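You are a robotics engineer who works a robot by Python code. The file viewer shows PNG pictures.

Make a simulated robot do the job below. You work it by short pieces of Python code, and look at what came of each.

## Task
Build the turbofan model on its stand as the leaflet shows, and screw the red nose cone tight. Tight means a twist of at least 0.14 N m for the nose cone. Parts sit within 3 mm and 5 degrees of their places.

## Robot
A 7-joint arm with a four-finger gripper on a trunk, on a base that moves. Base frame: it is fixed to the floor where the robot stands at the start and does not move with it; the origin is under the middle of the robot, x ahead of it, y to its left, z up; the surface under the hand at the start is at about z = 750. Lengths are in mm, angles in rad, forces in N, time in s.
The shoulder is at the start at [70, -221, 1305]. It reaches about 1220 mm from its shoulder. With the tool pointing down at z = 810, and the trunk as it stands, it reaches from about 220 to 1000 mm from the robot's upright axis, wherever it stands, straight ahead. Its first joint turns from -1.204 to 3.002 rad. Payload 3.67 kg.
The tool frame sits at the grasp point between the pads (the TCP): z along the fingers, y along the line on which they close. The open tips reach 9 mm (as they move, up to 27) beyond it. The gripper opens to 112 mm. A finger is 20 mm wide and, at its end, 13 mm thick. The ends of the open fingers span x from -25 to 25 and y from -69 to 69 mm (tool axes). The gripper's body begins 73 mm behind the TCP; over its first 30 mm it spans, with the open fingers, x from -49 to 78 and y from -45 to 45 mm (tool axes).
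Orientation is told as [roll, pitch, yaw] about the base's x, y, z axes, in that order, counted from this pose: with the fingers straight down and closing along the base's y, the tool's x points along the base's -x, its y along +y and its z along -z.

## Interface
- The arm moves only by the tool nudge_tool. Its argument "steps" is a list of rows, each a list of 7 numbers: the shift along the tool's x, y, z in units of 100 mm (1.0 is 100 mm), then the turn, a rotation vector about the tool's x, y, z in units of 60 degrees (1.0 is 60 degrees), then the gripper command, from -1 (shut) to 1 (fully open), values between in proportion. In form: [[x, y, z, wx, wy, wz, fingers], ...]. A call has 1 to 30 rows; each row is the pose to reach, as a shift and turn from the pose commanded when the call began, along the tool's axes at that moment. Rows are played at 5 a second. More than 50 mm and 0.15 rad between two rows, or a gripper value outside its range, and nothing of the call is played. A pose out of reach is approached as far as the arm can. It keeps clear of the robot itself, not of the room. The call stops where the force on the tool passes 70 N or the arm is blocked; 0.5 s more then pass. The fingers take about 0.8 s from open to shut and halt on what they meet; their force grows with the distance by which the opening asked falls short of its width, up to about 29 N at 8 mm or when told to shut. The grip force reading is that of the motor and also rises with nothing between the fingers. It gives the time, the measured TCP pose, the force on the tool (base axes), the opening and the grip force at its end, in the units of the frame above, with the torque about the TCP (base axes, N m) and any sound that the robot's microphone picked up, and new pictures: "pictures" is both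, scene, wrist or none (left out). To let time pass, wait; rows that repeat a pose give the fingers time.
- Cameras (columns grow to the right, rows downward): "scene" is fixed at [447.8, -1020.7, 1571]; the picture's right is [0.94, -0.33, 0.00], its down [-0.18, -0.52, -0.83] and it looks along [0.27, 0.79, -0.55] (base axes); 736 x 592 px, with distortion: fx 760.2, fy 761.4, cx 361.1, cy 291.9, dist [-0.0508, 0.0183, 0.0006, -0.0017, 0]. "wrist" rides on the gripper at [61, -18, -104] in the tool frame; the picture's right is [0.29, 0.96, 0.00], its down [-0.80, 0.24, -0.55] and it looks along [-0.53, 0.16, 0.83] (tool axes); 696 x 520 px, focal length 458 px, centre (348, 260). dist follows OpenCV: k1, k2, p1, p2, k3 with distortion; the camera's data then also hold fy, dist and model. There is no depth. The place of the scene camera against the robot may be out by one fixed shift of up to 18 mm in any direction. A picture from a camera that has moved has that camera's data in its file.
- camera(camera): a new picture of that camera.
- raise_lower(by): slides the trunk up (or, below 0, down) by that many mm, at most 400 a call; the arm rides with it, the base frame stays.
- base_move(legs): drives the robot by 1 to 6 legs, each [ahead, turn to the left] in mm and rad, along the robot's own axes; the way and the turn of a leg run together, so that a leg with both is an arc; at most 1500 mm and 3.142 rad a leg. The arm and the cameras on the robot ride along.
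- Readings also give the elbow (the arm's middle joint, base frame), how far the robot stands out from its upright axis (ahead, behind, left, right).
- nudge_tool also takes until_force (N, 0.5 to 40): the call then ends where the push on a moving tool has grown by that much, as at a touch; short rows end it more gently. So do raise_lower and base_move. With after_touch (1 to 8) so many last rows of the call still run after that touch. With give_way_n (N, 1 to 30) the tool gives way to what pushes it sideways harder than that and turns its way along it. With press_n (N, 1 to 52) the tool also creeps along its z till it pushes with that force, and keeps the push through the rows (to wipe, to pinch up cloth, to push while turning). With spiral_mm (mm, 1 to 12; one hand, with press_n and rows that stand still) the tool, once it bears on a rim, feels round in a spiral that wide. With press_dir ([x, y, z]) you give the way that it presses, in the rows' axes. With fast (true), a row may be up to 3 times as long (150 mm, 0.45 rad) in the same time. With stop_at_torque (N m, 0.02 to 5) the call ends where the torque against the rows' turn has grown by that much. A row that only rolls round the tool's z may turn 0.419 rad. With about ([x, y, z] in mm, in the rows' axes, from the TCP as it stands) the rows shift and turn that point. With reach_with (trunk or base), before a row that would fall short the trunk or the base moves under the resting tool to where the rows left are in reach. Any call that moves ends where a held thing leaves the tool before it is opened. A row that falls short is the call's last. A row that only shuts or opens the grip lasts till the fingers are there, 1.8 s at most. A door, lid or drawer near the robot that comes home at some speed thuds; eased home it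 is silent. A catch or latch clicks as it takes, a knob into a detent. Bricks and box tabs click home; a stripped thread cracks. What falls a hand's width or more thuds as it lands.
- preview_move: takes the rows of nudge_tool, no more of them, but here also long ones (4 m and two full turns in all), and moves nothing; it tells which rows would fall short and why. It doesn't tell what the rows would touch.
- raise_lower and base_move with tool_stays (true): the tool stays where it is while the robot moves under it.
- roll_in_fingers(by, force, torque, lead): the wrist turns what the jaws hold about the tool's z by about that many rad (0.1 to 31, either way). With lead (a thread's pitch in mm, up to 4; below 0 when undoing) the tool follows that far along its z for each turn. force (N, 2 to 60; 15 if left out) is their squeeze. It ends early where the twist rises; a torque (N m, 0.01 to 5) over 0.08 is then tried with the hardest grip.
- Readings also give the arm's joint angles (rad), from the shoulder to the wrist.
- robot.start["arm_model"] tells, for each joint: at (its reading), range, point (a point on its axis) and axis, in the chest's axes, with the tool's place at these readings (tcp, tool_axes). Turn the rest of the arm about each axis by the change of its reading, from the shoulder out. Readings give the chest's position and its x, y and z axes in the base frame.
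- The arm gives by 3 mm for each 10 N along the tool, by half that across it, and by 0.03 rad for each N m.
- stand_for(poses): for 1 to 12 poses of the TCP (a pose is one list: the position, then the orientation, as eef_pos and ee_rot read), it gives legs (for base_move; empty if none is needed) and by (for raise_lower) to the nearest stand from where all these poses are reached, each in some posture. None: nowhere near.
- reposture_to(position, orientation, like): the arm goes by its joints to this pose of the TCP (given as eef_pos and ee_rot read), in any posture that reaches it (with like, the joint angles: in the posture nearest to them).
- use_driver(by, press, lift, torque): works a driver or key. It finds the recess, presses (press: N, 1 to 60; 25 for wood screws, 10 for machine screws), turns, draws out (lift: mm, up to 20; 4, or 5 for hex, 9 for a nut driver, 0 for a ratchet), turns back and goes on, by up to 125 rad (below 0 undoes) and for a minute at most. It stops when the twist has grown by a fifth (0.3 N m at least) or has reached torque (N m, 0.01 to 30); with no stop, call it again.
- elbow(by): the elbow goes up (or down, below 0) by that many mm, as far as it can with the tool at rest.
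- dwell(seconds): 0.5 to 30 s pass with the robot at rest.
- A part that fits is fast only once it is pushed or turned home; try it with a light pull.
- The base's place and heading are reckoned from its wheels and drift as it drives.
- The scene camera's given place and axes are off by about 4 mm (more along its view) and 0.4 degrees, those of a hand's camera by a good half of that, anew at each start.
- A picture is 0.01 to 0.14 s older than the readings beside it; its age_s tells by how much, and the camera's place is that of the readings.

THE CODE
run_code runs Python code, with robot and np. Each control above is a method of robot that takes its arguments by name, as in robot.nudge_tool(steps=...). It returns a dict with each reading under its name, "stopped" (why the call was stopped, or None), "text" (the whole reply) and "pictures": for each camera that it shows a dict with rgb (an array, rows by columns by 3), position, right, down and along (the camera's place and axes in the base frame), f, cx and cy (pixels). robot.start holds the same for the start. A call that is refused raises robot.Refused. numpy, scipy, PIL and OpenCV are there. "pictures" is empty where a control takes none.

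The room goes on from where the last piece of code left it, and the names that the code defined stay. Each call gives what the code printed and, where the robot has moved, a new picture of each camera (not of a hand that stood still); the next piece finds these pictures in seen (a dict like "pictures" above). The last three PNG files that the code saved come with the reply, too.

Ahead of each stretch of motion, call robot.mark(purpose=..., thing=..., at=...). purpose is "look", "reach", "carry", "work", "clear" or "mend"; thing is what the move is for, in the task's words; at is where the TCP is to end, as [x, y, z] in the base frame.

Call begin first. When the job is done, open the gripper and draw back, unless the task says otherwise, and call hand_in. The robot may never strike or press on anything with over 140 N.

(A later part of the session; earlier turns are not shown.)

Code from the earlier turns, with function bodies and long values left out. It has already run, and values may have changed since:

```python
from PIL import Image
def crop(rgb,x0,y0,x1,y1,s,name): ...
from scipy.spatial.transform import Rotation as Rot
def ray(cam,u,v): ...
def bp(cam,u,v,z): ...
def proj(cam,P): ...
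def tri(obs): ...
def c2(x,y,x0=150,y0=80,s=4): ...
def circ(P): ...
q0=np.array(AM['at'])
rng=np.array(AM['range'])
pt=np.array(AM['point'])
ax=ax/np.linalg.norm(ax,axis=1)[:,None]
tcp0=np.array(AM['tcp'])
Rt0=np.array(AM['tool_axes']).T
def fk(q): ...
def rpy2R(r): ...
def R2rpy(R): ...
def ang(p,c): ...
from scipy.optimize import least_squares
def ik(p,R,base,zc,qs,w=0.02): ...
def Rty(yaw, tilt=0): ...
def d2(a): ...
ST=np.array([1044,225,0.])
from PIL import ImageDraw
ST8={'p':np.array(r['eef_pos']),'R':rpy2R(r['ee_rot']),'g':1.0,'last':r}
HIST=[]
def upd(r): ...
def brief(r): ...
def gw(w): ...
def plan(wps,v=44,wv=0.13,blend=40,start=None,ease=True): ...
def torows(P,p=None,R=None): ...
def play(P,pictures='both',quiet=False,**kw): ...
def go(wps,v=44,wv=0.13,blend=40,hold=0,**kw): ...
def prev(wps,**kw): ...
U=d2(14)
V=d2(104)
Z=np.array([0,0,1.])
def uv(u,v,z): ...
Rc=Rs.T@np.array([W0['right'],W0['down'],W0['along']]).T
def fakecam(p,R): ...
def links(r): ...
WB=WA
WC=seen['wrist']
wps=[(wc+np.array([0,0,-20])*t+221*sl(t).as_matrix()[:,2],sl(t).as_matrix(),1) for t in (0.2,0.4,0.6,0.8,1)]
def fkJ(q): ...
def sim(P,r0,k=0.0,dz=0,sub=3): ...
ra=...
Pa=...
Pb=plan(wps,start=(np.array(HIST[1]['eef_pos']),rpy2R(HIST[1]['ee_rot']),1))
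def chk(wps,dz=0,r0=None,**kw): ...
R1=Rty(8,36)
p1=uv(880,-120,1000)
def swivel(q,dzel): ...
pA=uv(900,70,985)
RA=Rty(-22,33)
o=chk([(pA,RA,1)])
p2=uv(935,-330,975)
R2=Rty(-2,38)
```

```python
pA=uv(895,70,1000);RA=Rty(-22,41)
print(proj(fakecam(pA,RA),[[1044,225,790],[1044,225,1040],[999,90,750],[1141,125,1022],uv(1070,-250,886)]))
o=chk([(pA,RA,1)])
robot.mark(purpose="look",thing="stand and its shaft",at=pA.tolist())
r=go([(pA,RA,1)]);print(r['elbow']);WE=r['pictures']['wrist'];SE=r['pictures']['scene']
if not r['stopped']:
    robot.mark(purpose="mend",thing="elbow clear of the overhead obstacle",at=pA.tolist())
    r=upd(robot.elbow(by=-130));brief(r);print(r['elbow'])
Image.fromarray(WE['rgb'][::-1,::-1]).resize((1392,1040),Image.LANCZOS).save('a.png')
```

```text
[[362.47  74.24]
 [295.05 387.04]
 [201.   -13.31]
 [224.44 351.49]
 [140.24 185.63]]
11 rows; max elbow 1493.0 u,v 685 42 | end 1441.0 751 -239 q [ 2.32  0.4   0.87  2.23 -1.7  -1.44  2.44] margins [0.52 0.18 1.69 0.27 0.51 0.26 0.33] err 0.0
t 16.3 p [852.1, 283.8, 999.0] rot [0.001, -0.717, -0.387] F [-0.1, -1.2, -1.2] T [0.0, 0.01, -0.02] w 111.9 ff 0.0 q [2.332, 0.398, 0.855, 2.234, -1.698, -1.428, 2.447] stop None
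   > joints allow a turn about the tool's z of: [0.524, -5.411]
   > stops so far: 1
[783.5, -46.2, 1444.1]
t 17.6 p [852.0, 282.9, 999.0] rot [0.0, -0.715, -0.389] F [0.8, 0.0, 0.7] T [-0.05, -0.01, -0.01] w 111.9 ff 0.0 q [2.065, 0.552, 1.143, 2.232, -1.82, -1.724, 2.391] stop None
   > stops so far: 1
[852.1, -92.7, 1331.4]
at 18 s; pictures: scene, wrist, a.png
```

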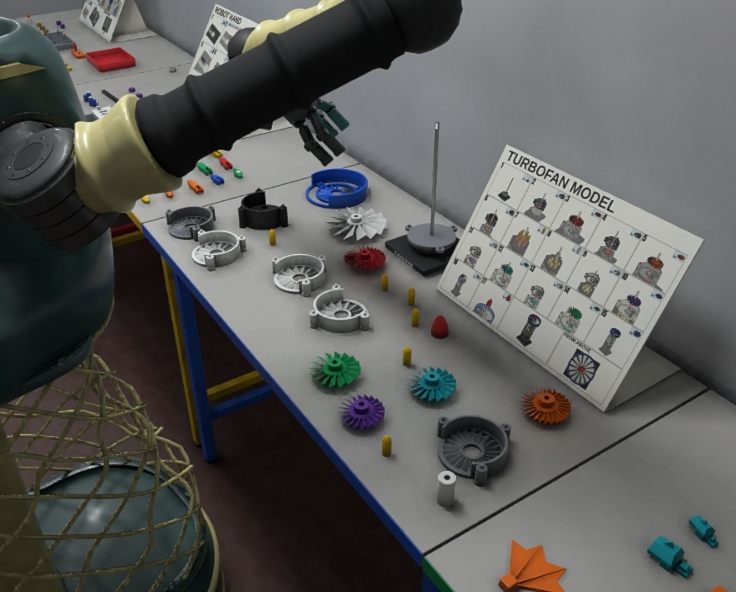

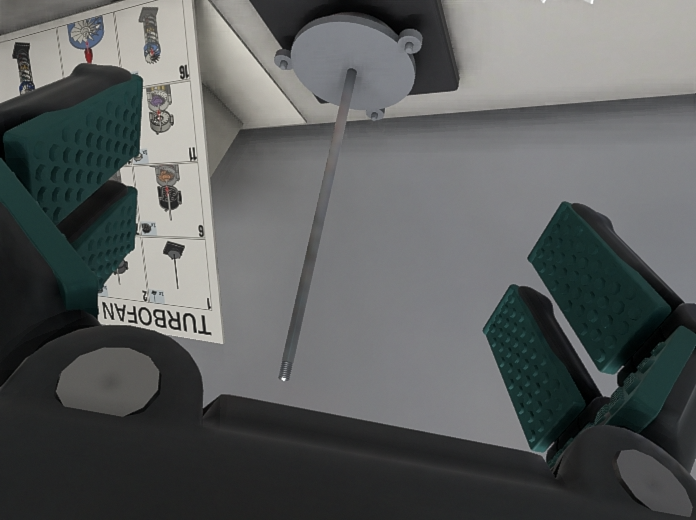

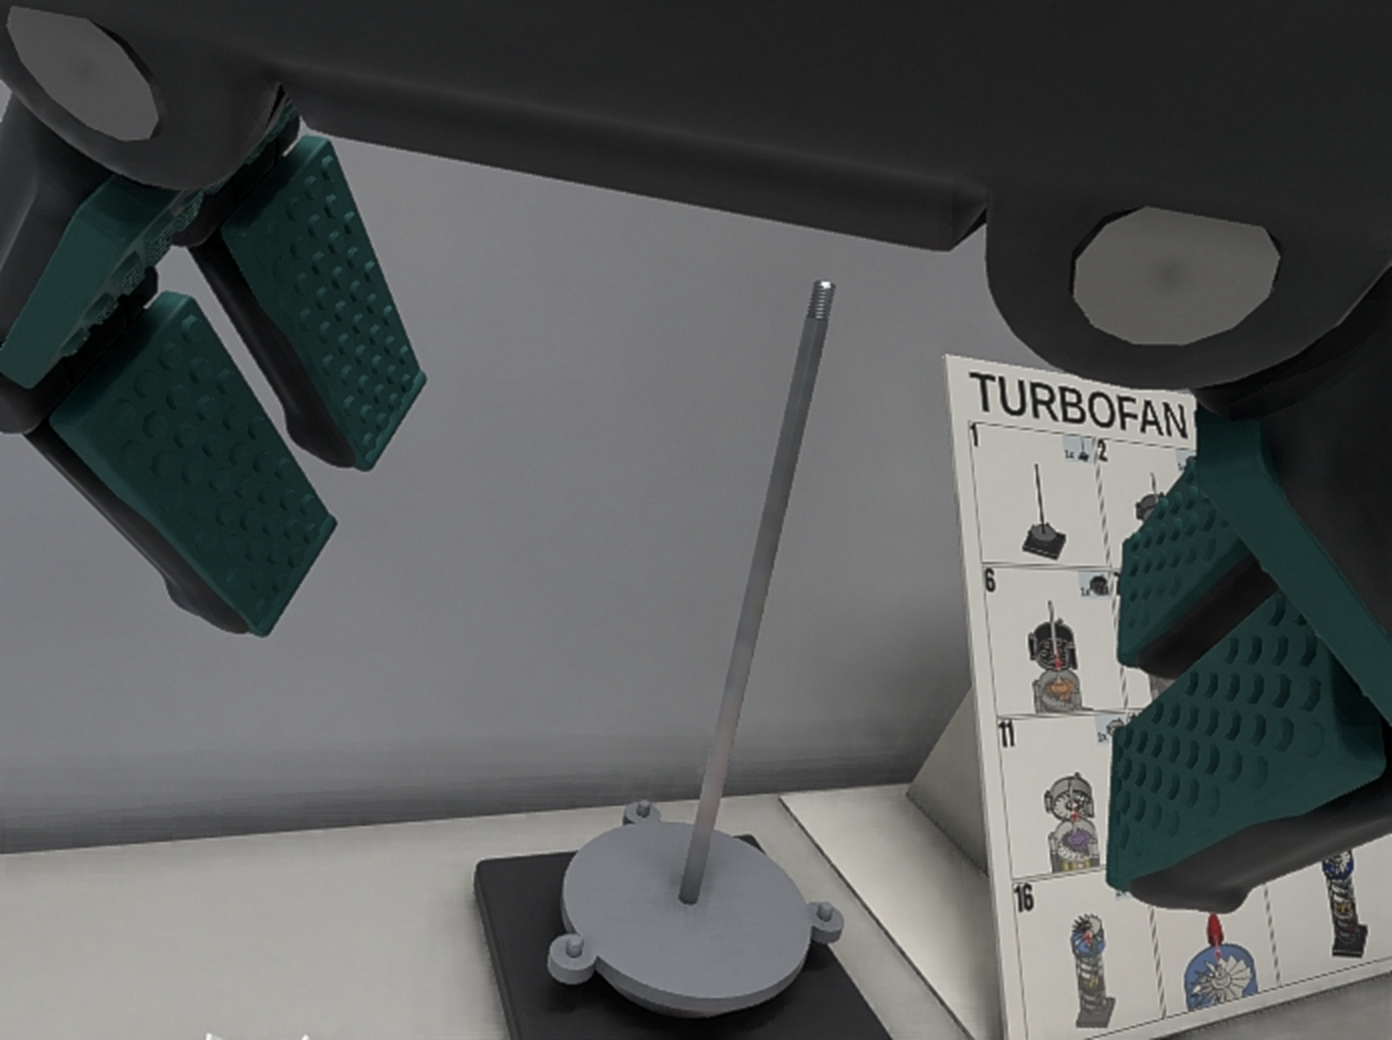

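```python
WE2=seen['wrist']
p2=uv(925,-325,985);R2=Rty(-2,35)
print(proj(fakecam(p2,R2),[uv(1000,-150,750),uv(1143,-150,1022),uv(1000,-580,750),uv(1143,-580,1022),uv(1070,-365,886)]))
o=chk([(p2,R2,1)])
robot.mark(purpose="look",thing="leaflet",at=p2.tolist())
r=go([(p2,R2,1)]);print(r['elbow']);WF=r['pictures']['wrist']
Image.fromarray(WF['rgb'][::-1,::-1]).resize((1392,1040),Image.LANCZOS).save('a.png')
crop(WE['rgb'],255,5,435,135,7,'b.png');crop(WE['rgb'],255,280,335,390,9,'c.png')
```

```text
[[721.12 -30.89]
 [621.72 474.9 ]
 [ 31.15 -79.26]
 [  5.6  367.17]
 [320.11 190.88]]
11 rows; max elbow 1327.0 u,v 791 -324 | end 1122.0 467 -631 q [ 2.3   1.59  0.95  2.29 -2.07 -1.41  1.17] margins [0.67 0.98 1.44 0.12 0.77 0.3  0.65] err 0.0
t 21.0 p [975.9, -90.3, 986.2] rot [0.0, -0.614, -0.036] F [0.0, -1.3, 0.5] T [0.01, 0.0, 0.0] w 111.9 ff 0.0 q [2.325, 1.587, 0.93, 2.295, -2.066, -1.412, 1.171] stop None
   > joints allow a turn about the tool's z of: [1.745, -4.014]
   > stops so far: 1
[604.1, -497.9, 1121.7]
at 21 s; pictures: scene, wrist, a.png, b.png, c.png
```

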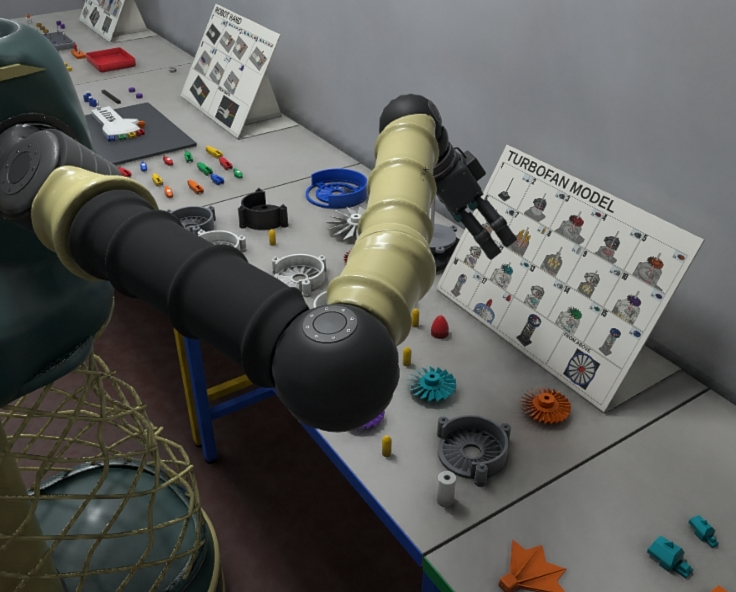

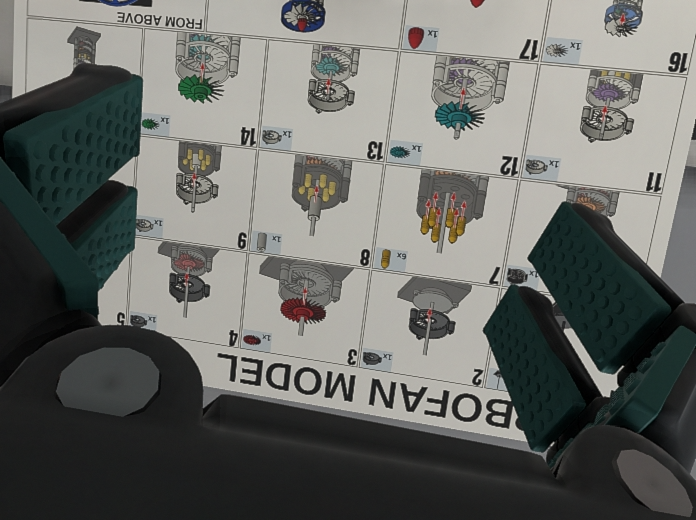

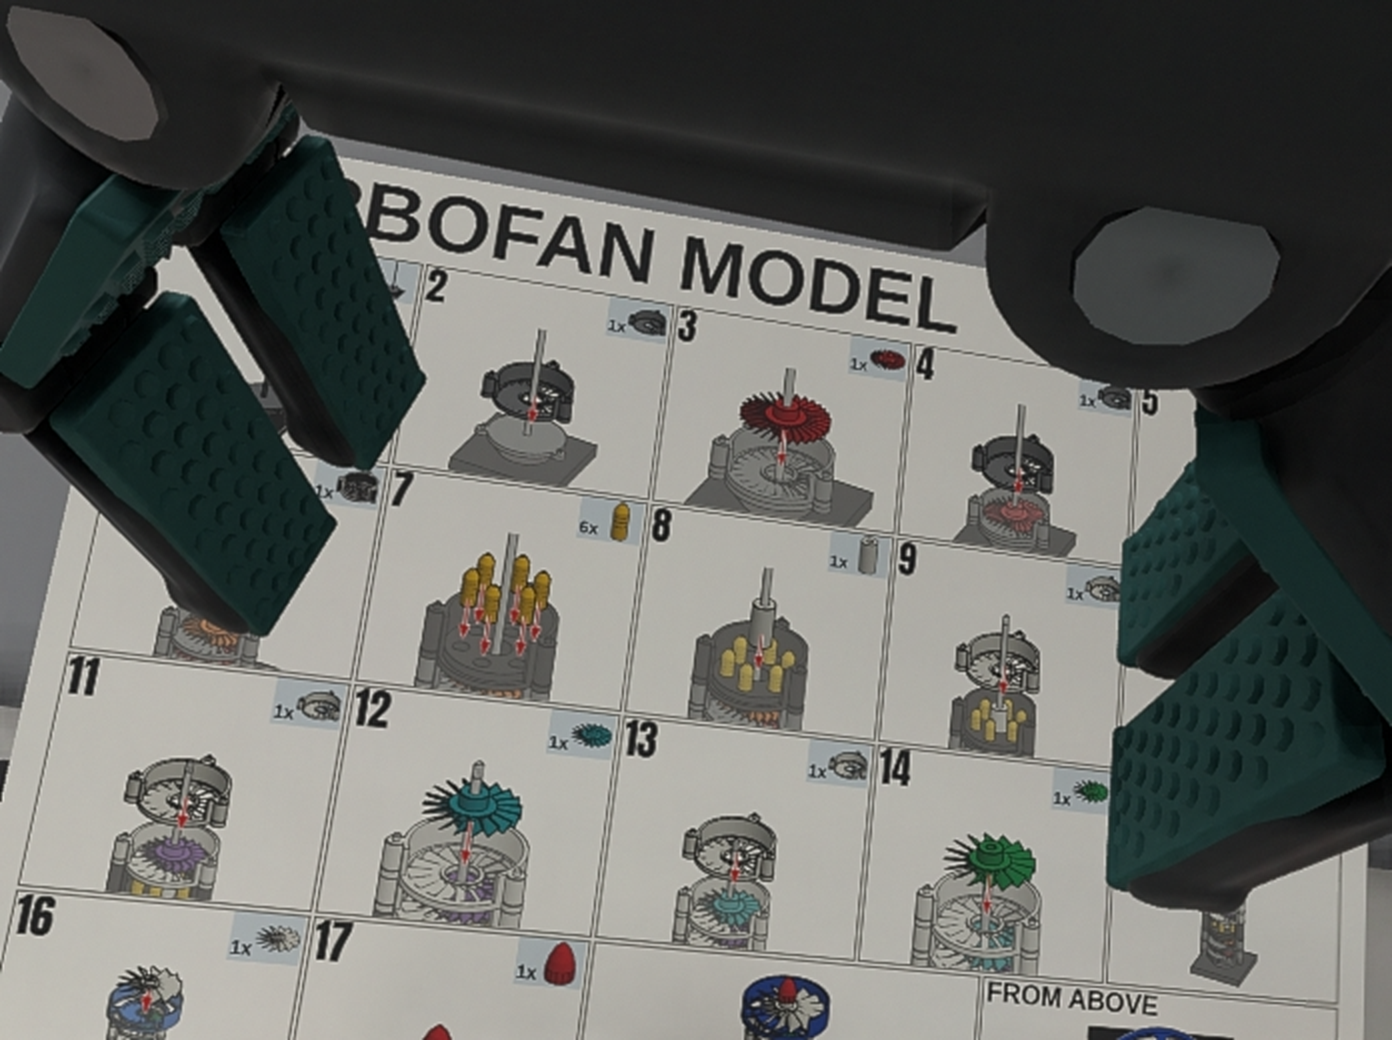

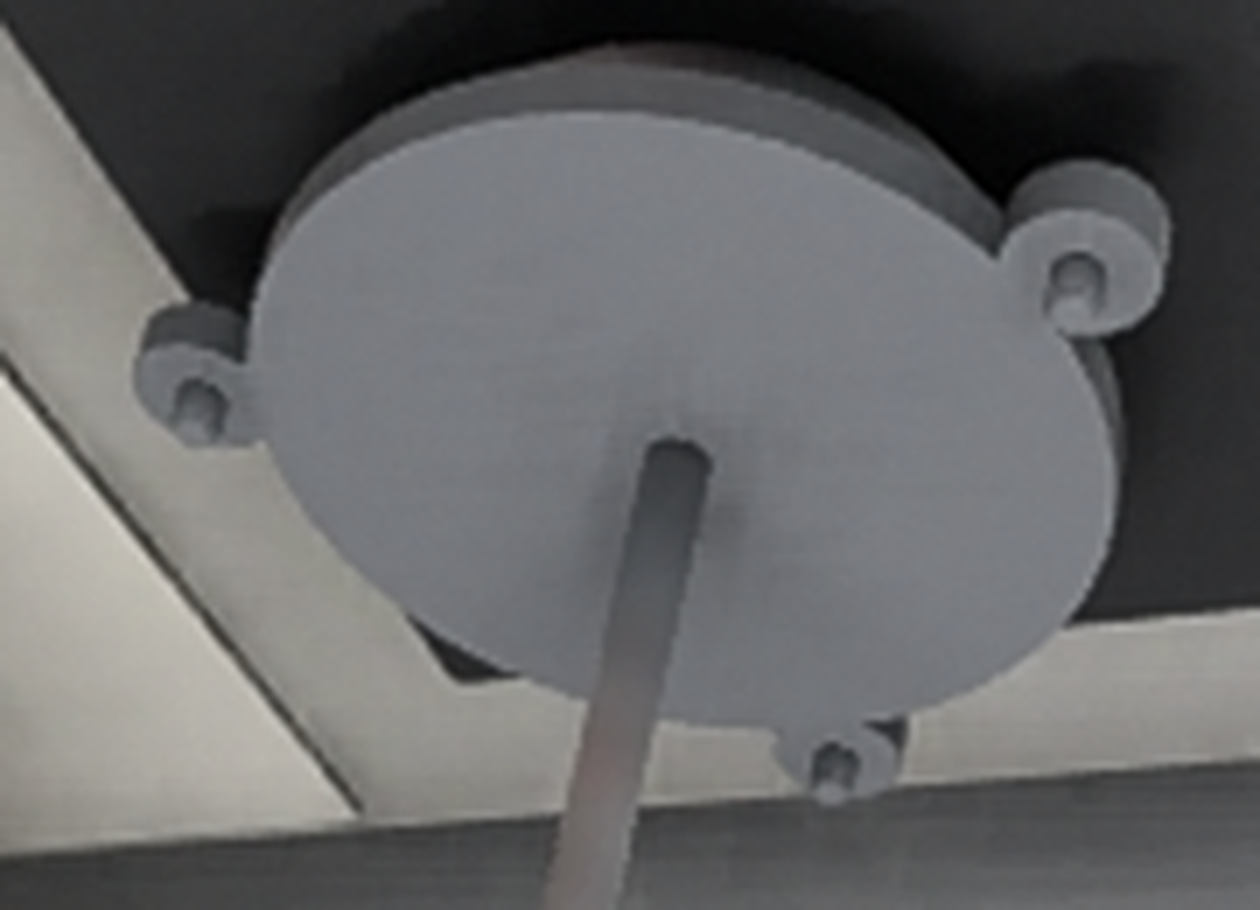

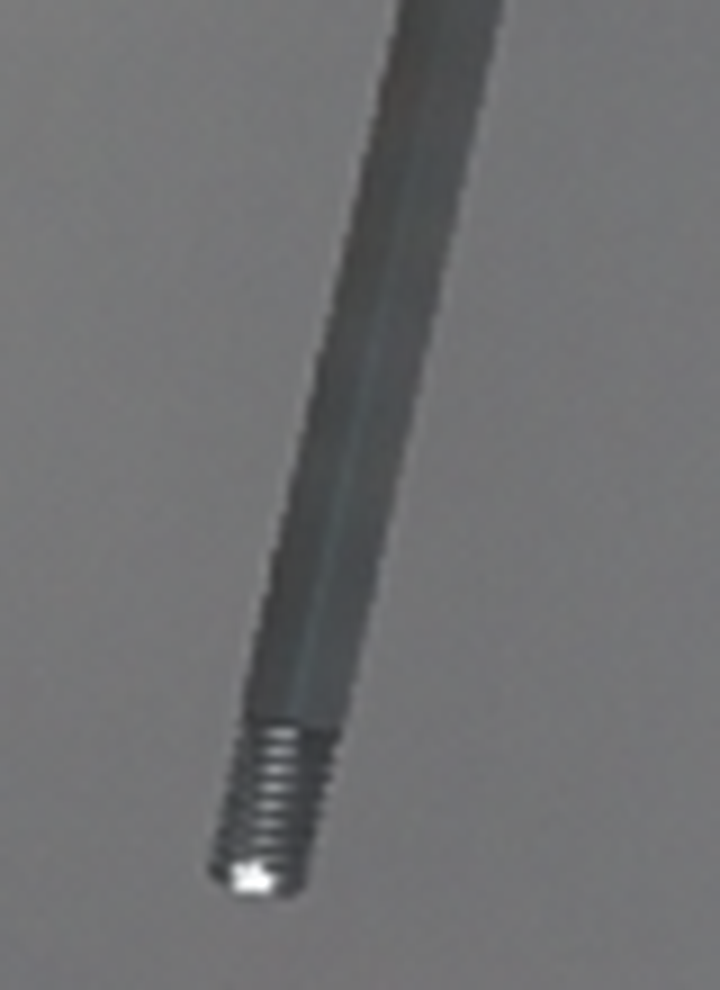

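```python
f=WF['rgb'][::-1,::-1]
crop(f,190,120,580,380,4,'a.png');crop(f,0,310,570,520,3,'b.png')
crop(WE['rgb'][::-1,::-1],480,200,696,520,4,'c.png')
```

```text
at 21 s; pictures: a.png, b.png, c.png
```

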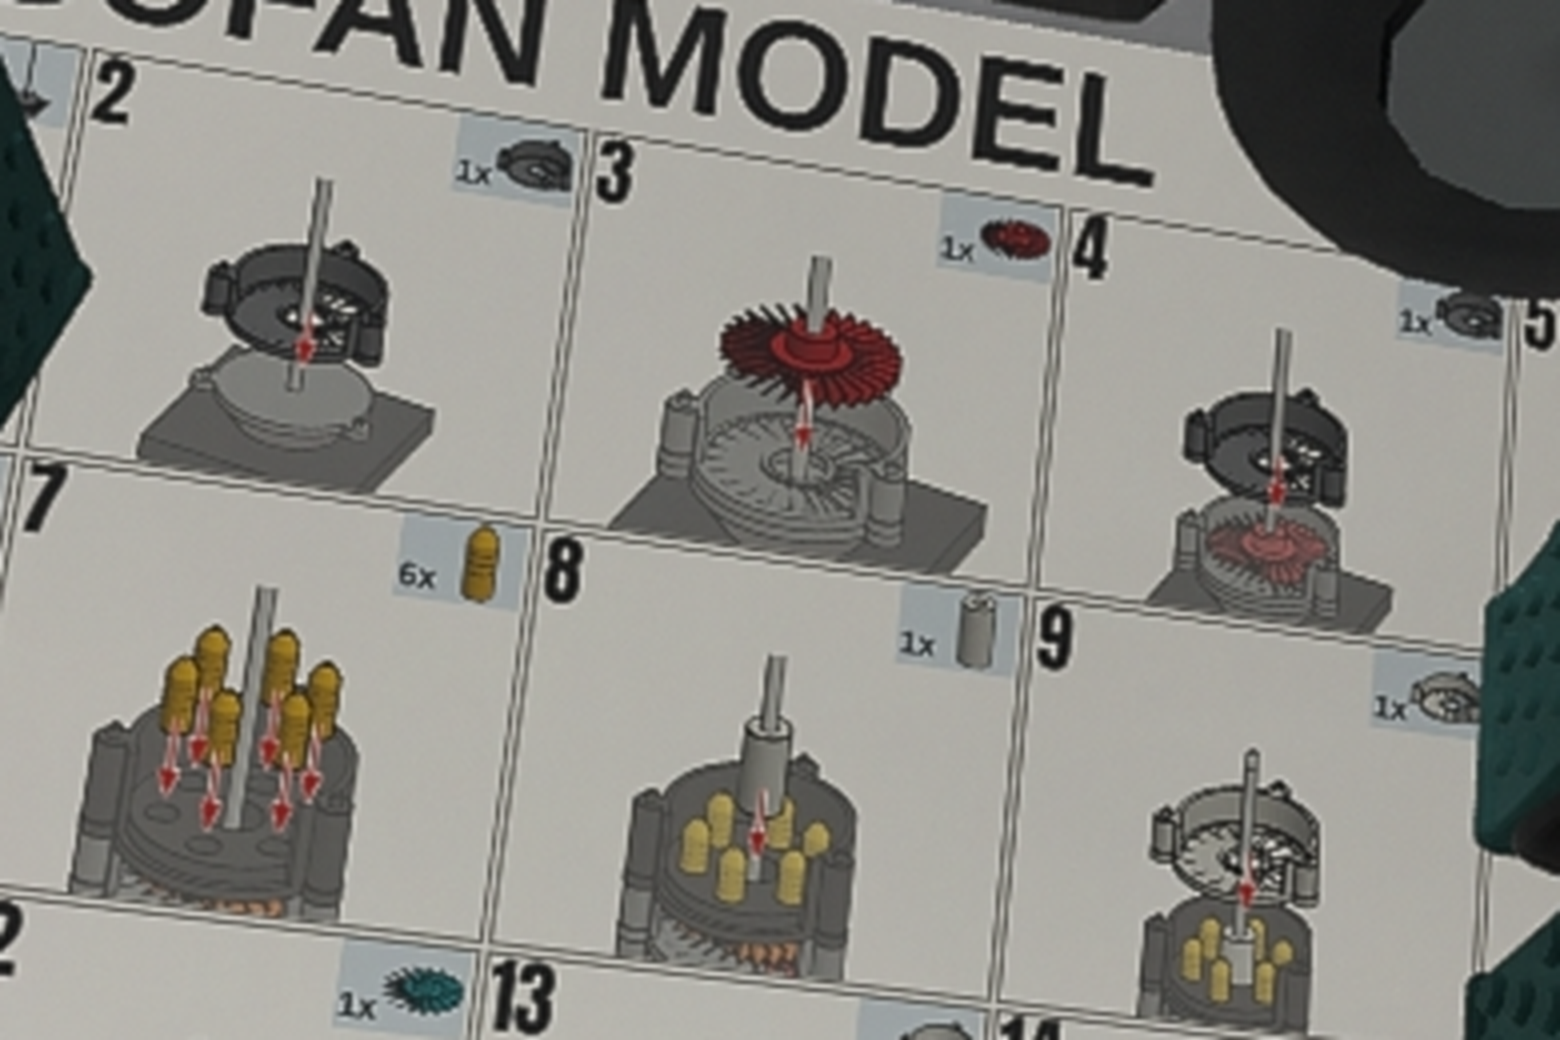

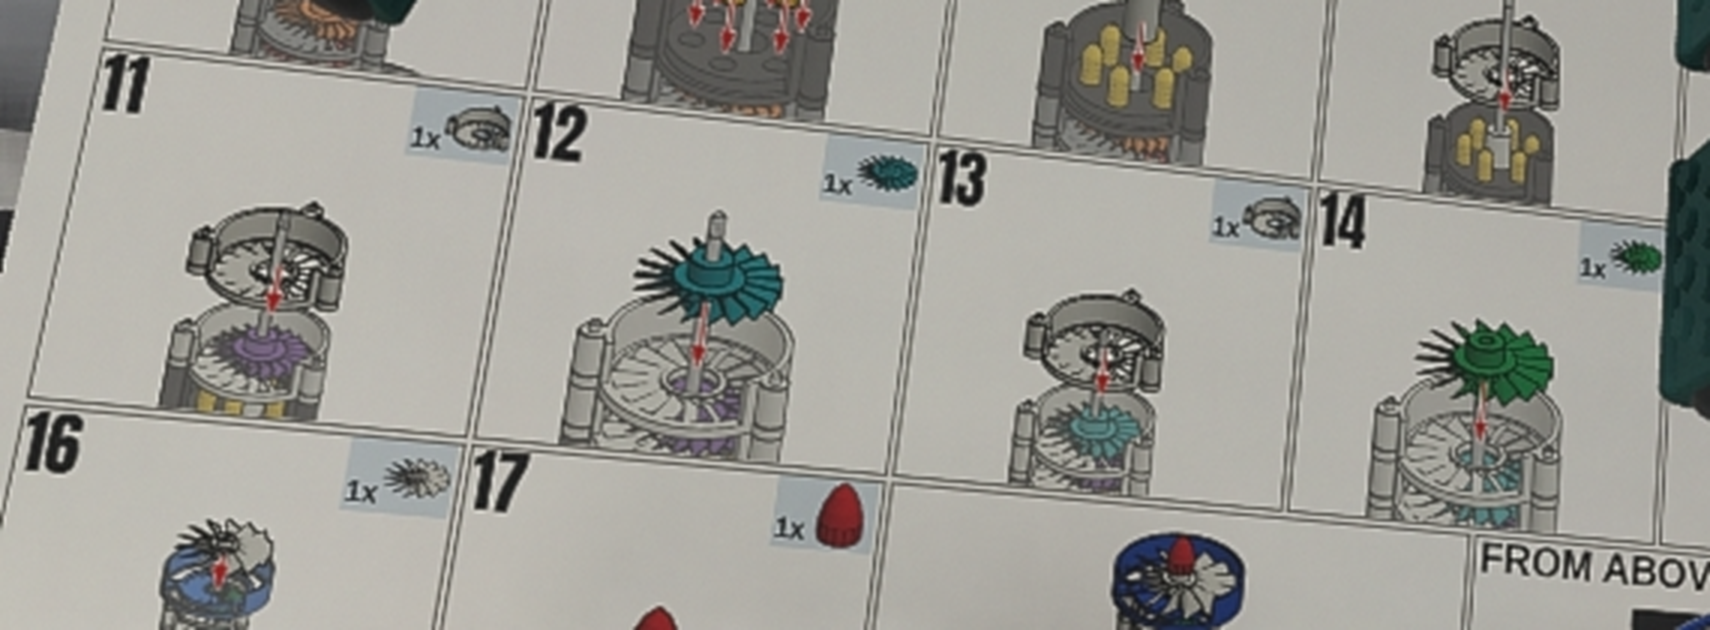

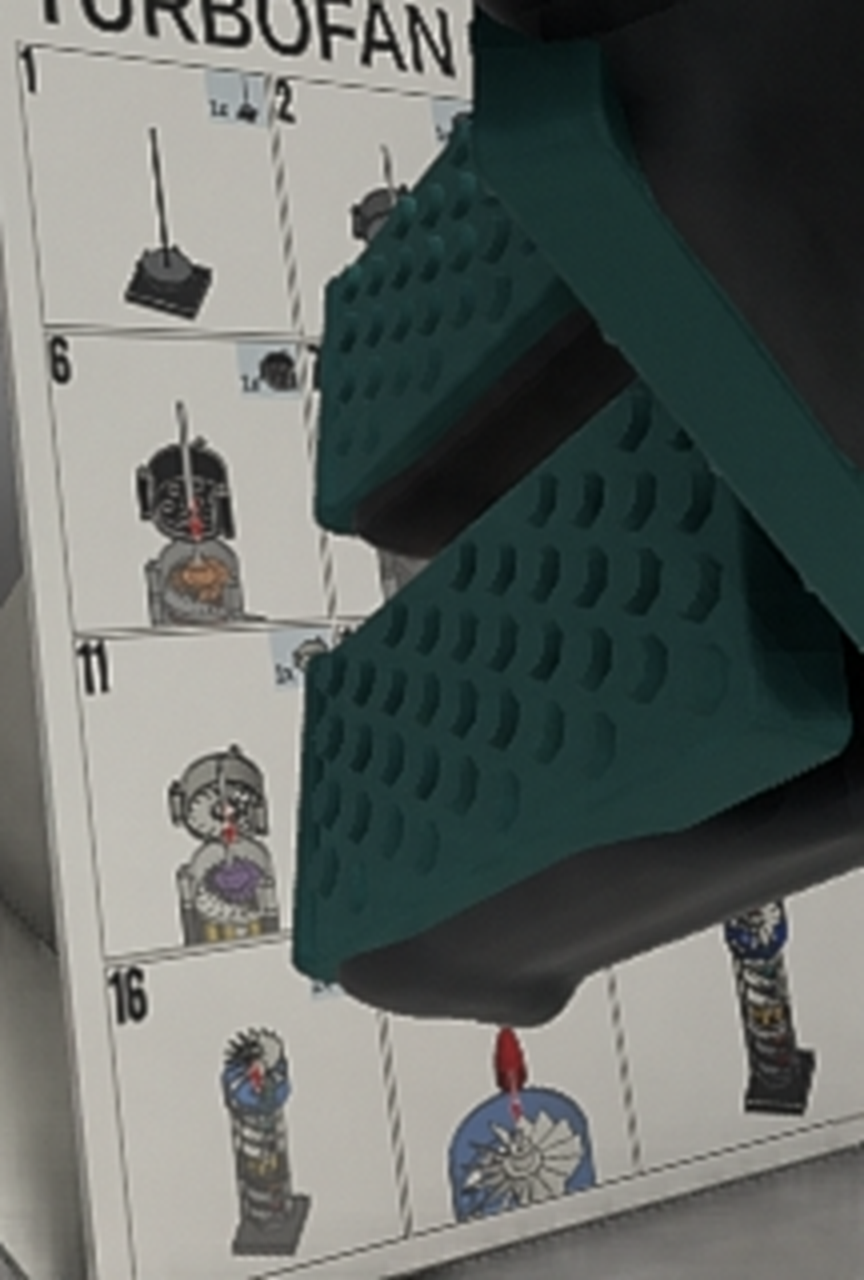

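```python
def camR(c): return np.array([c['right'],c['down'],c['along']]).T
def camtool(r):
    c=r['pictures']['wrist'];R=rpy2R(r['ee_rot']);return R.T@(c['position']-np.array(r['eef_pos'])),R.T@camR(c)
for h in [robot.start]+HIST:
    if 'wrist' in h['pictures']:
        t,M=camtool(h);print(t,np.degrees(Rot.from_matrix(M@Rc.T).as_rotvec()),h['pictures']['wrist']['age_s'],h['time'])
print(WE['position'],WE2['position'],WF['position'],seen['wrist']['position'])
a=robot.camera(camera='wrist');print(a.keys(),a['text'],a['pictures']['wrist']['position'])
```

```text
[  61.52  -19.54 -104.46] [ 0.  0. -0.] 0.05 0.0
[  62.69  -18.05 -104.46] [ 0.22  0.08 -0.08] 0.022 7.6
[  61.91  -18.81 -103.95] [ 0.    0.14 -0.07] 0.04 13.6
[  60.5  -19.9 -104.9] [ 0.09  0.17 -0.02] 0.036 16.3
[  60.02  -18.74 -104.21] [ 0.11  0.2  -0.09] 0.025 21.0
[ 738.5  308.5 1038.3] [ 739.5  308.9 1038.1] [ 866.2 -105.1 1036.8] [ 866.2 -105.1 1036.8]
dict_keys(['stopped', 'text', 'taken', 'pictures']) taken [ 866.2 -105.1 1036.8]
at 21 s; pictures: none, as the robot has not moved
```

```python
from scipy.ndimage import map_coordinates,gaussian_filter
def arc(c,rad,a0=0,a1=360,n=None,R=None):
    n=n or 40
    a=np.radians(np.linspace(a0,a1,n,endpoint=(a1-a0)<360));P=np.c_[rad*np.cos(a),rad*np.sin(a),0*a];T=np.c_[-np.sin(a),np.cos(a),0*a]
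    if R is not None:P=P@R.T;T=T@R.T
    return P+np.array(c,float),T
def line(a,b,n=20):
    a=np.array(a,float);b=np.array(b,float);t=np.linspace(0,1,n)[:,None];return a+(b-a)*t,np.tile((b-a)/np.linalg.norm(b-a),(n,1))
def sil(cam,a,b,rad,n=20,sides=(1,-1)):
    a=np.array(a,float);b=np.array(b,float);d=(b-a)/np.linalg.norm(b-a);w=np.array(cam['position'])-a;w=w-d*(w@d);D=np.linalg.norm(w);w/=D;s=np.cross(d,w)
    return [line(a+o,b+o,n) for o in [rad*(w*rad/D+k*s*np.sqrt(1-(rad/D)**2)) for k in sides]]
_G={}
def gimg(cam):
    k=id(cam['rgb'])
    if k not in _G: _G[k]=(cam['rgb'],gaussian_filter((cam['rgb']/255.)**0.6*255,(0.6,0.6,0)))
    return _G[k][1]
def cat(cs): return np.vstack([c[0] for c in cs]),np.vstack([c[1] for c in cs])
def edges(cam,P,T,rad,thr=2.5,mask=None):
    g=gimg(cam);x=proj(cam,P);t=proj(cam,P+0.1*T)-x;t/=np.linalg.norm(t,axis=1)[:,None]+1e-12;n=np.c_[-t[:,1],t[:,0]]
    s=np.arange(-rad-0.5,rad+0.51,0.25);pr=0
    for o in(-1,0,1):
        X=x[:,None,:]+s[None,:,None]*n[:,None,:]+o*0.7*t[:,None,:]
        pr=pr+np.stack([map_coordinates(g[:,:,c],[X[...,1],X[...,0]],order=1,mode='nearest') for c in range(3)],-1)/3
    d=np.linalg.norm(pr[:,4:]-pr[:,:-4],axis=2)/np.sqrt(3);sm=s[2:-2]
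    loc=np.zeros_like(d,bool);loc[:,1:-1]=(d[:,1:-1]>=d[:,:-2])&(d[:,1:-1]>=d[:,2:])
    sc_=np.sqrt(d)*loc*np.exp(-0.5*(sm/(rad*0.7))**2);i=np.clip(sc_.argmax(1),1,len(sm)-2);ar=np.arange(len(x))
    a,b,c=d[ar,i-1],d[ar,i],d[ar,i+1];off=sm[i]+0.25*np.clip(0.5*(a-c)/(a-2*b+c-1e-9),-1,1)
    H,Wd=g.shape[:2];ok=(b>thr)&(sc_.max(1)>0)&(x[:,0]>2)&(x[:,0]<Wd-3)&(x[:,1]>2)&(x[:,1]<H-3)
    if mask is not None: ok&=mask[np.clip(x[:,1].astype(int),0,H-1),np.clip(x[:,0].astype(int),0,Wd-1)]
    return x+off[:,None]*n,n,ok
def fit(model,x0,free,rads=(5,3,2,1.5,1.5),prior=None,thr=2.5,verb=True):
    """model(x)-> list of (cam,curves[,mask])"""
    x=dict(x0);prior=prior or {}
    for rad in rads:
        obs=[edges(m[0],*cat(m[1]),rad,thr,m[2] if len(m)>2 else None) for m in model(x)]
        def f(v):
            y=dict(x);y.update(zip(free,v))
            return np.concatenate([((proj(m[0],cat(m[1])[0])-e)*n).sum(1)[ok] for m,(e,n,ok) in zip(model(y),obs)]+[[0.4*(y[k]-mu)/sg for k,(mu,sg) in prior.items()]])
        s=least_squares(f,[x[k] for k in free],loss='cauchy',f_scale=max(0.4,rad/4),max_nfev=20,diff_step=None);x.update(zip(free,map(float,s.x)))
    if verb: print({k:round(x[k],2) for k in free},'n',len(s.fun),'/',sum(len(o[2]) for o in obs),'med',np.median(np.abs(s.fun)).round(2))
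    return x
def show(cam,cs,name,box=None,s=None,gam=0.7,pts=None):
    X=proj(cam,cat(cs)[0]);H,Wd=cam['rgb'].shape[:2]
    if box is None: box=(max(0,int(X[:,0].min())-20),max(0,int(X[:,1].min())-20),min(Wd,int(X[:,0].max())+20),min(H,int(X[:,1].max())+20))
    x0,y0,x1,y1=box;s=s or max(1,min(10,int(1100/max(x1-x0,y1-y0))))
    im=Image.fromarray(cam['rgb'][y0:y1,x0:x1]).resize((int((x1-x0)*s),int((y1-y0)*s)),Image.BICUBIC).point(lambda v:int(255*(v/255)**gam));dr=ImageDraw.Draw(im)
    for u,v in X:
        a=(u-x0+.5)*s;b=(v-y0+.5)*s;dr.ellipse([a-1.3,b-1.3,a+1.3,b+1.3],fill=(255,0,255))
    if pts is not None:
        for u,v in proj(cam,pts):
            a=(u-x0+.5)*s;b=(v-y0+.5)*s;dr.ellipse([a-3,b-3,a+3,b+3],outline=(0,255,0))
    if name: im.save(name)
    return im
def gcrop(cam,box,s,name,gam=0.6):
    x0,y0,x1,y1=box;Image.fromarray(cam['rgb'][y0:y1,x0:x1]).resize((int((x1-x0)*s),int((y1-y0)*s)),Image.BICUBIC).point(lambda v:int(255*(v/255)**gam)).save(name)
gcrop(WB,(195,0,365,140),7,'a.png',0.45);gcrop(WC,(125,75,345,305),5,'b.png',0.45);gcrop(WC,(310,0,600,130),4,'c.png')
```

```text
at 21 s; pictures: a.png, b.png, c.png
```

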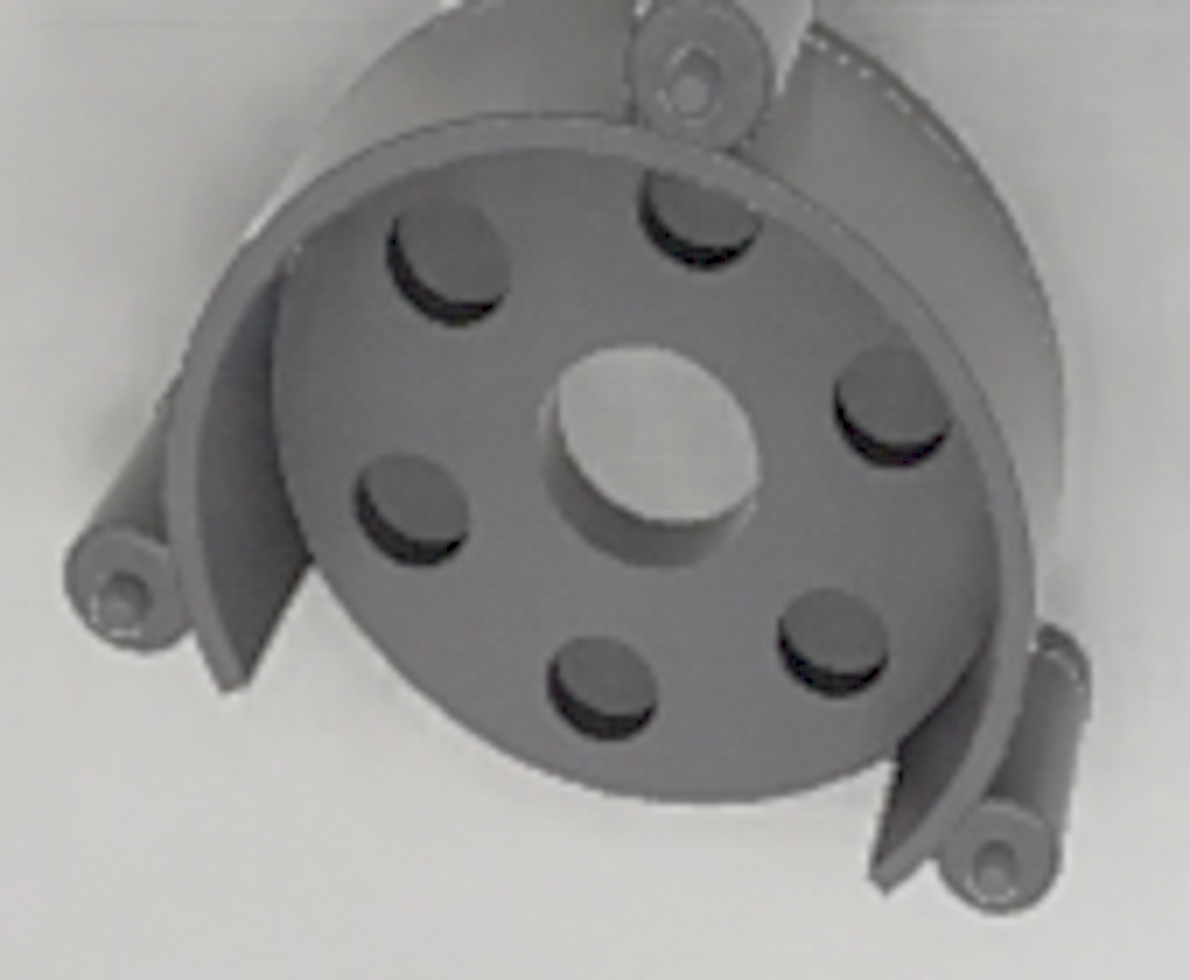

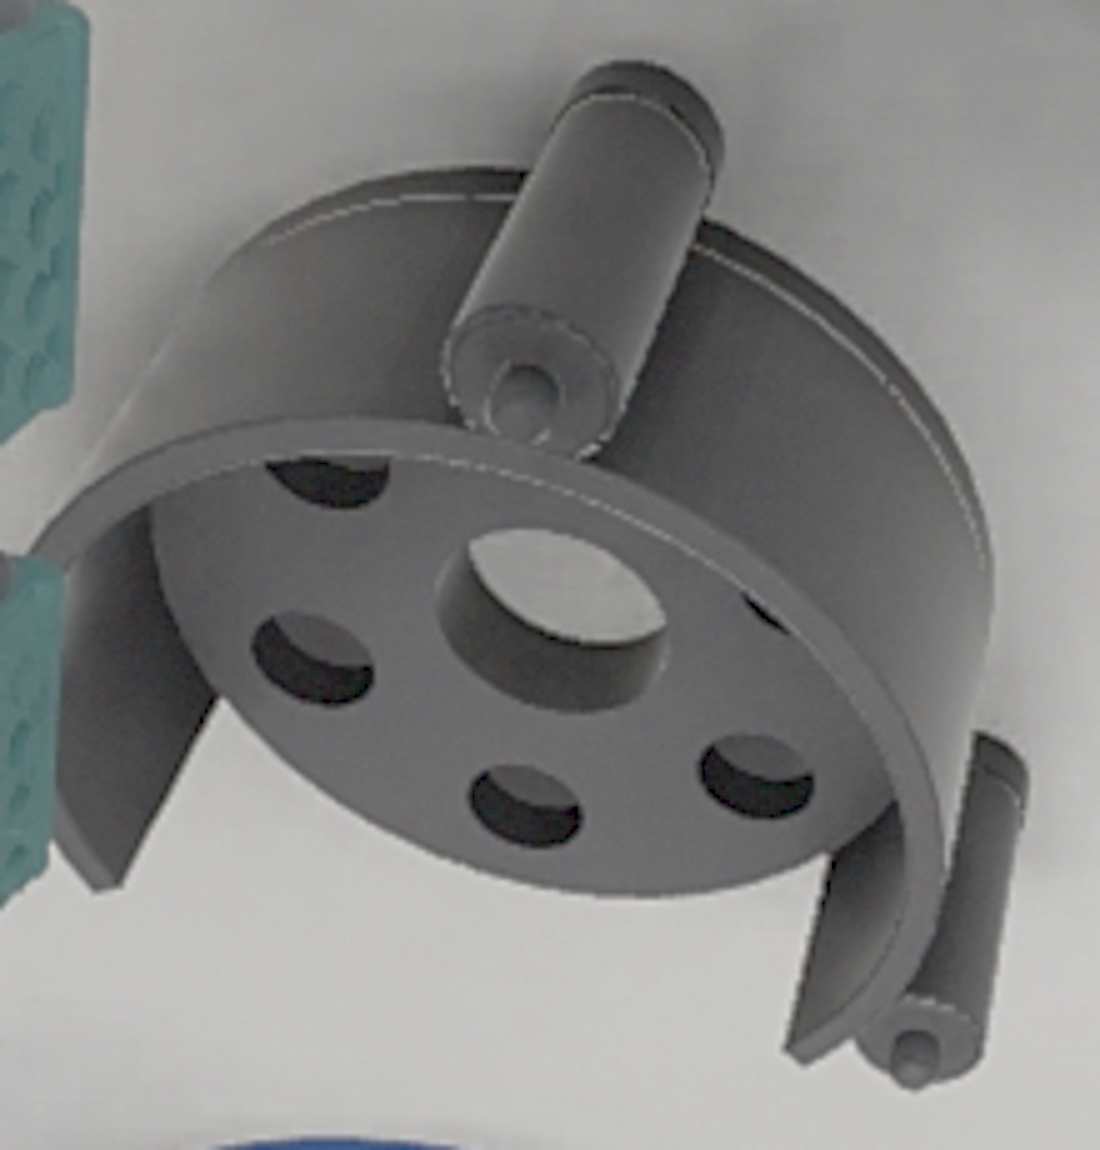

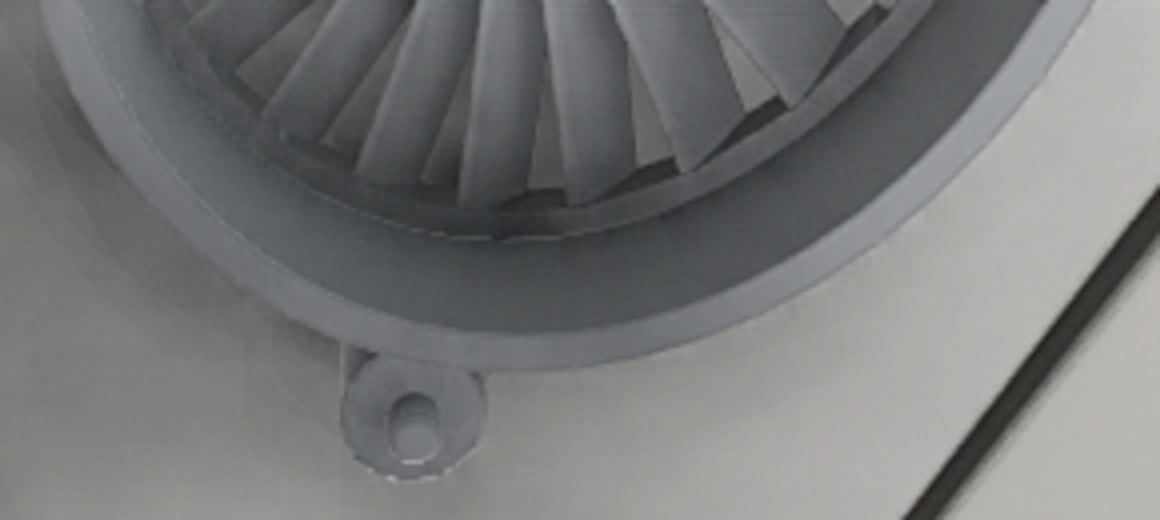

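```python
b_=lambda x,y:(WB,*c2(x,y,195,0,7));c_=lambda x,y:(WC,*c2(x,y,125,75,5))
for n,o in {'lug0':[b_(700,70),c_(530,385)],'lugR':[b_(998,855),c_(921,1040)],'hole':[b_(650,455),c_(552,620)],'h180':[b_(603,688),c_(525,806)],'hL':[b_(412,508),c_(314,657)],'hR':[b_(833,642),c_(757,775)],'wallendL':[b_(243,688),c_(122,886)],'wallendR':[b_(871,876),c_(786,1050)]}.items(): print(n,tri(o))
def blackm(x,pre=''):
    c=np.array([x['x'],x['y'],0]);a=x['a'];zt=Z*x['zt'];zf=Z*x['zf']
    cs=[arc(c+zt,x['Ro'],a-100,a-12,14),arc(c+zt,x['Ro'],a+12,a+100,14),arc(c+zt,x['Ri'],a-118,a+118,40),arc(c+zf,x['Rh'],n=24),arc(c+zf,x['Rf'],a+135,a+225,16)]
    for k in(0,1,-1): b=a+k*x['al'];cs.append(arc(c+zt+x['Rl']*d2(b),x['rl'],b-130,b+130,14))
    for k in(120,180,240): cs.append(arc(c+zf+x['Rp']*d2(a+k),x['rp'],n=14))
    return cs
xb=dict(x=741,y=480,a=-161,zt=794,zf=762,Ro=50,Ri=47,Rh=12.5,Rf=47,al=110,Rl=56,rl=7,Rp=30,rp=6.5)
```

```text
lug0 (array([688.18, 461.97, 800.59]), [0.6925568613598295, 0.6925568613598133])
lugR (array([744.2 , 533.37, 797.79]), [0.5005489593603181, 0.5005489593602127])
hole (array([741.3 , 478.26, 767.28]), [0.5606535486510551, 0.5606535486508822])
h180 (array([771.34, 487.55, 766.53]), [0.5717837589399476, 0.5717837589397357])
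hL (array([764.99, 457.79, 765.99]), [0.7823311327686011, 0.7823311327683947])
hR (array([748.58, 508.06, 766.77]), [0.5196334543881478, 0.5196334543883133])
wallendL (array([780.68, 450.69, 795.6 ]), [1.0676368757391521, 1.0676368757390746])
wallendR (array([756.08, 522.43, 797.32]), [0.3213751812344512, 0.3213751812344865])
at 21 s; pictures: none, as the robot has not moved
```

```python
def shifted(c,d):
    c=dict(c);c['position']=np.array(c['position'])+d;return c
xb.update(x=741.3,y=478.3,a=-162.5,zt=798,zf=766.5,Rp=31,dx=0,dy=0)
xb=fit(lambda x:[(WB,blackm(x)),(shifted(WC,[x['dx'],x['dy'],0]),blackm(x))],xb,list(xb),rads=(3,2,1.5,1.2,1.2),prior={'dx':(0,1),'dy':(0,1)},thr=1.5)
show(WB,blackm(xb),'a.png',gam=0.5);show(shifted(WC,[xb['dx'],xb['dy'],0]),blackm(xb),'b.png',gam=0.5)
def standm(x,cam):
    c=np.array([x['x'],x['y'],x['z']]);a=x['a']
    cs=[arc(c,x['Ro'],a+12,a+98,14),arc(c,x['Ro'],a-98,a-12,14),arc(c,x['Ro'],a+122,a+238,20)]
    for k in(0,1,-1): b=a+k*x['al'];cs.append(arc(c+x['Rl']*d2(b),x['rl'],b-120,b+120,14))
    cs+=sil(cam,c+Z*3,c+Z*225+[x['tx'],x['ty'],0],x['rs'],30)
    return cs
e_=lambda x,y:c2(x,y,255,5,7)
for z in (790,795,800):
    P=[bp(WE,*e_(*p),z) for p in [(198,398),(1080,272),(836,762)]];cc,rr_,_=circ(P);print(z,cc,rr_,[ang(p,cc) for p in P])
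```

```text
{'x': 744.81, 'y': 478.18, 'a': -162.42, 'zt': 793.0, 'zf': 761.46, 'Ro': 49.82, 'Ri': 49.89, 'Rh': 13.53, 'Rf': 45.37, 'al': 109.98, 'Rl': 56.07, 'rl': 7.74, 'Rp': 31.08, 'rp': 7.2, 'dx': -2.32, 'dy': -1.6} n 350 / 384 med 0.17
790 [1038.29  213.38] 57.06019727558577 [-97.0, 122.9, 12.9]
795 [1032.25  215.29] 55.91118001269183 [-97.0, 122.9, 12.9]
800 [1026.21  217.21] 54.76216274979312 [-97.0, 122.9, 12.9]
at 21 s; pictures: a.png, b.png
```

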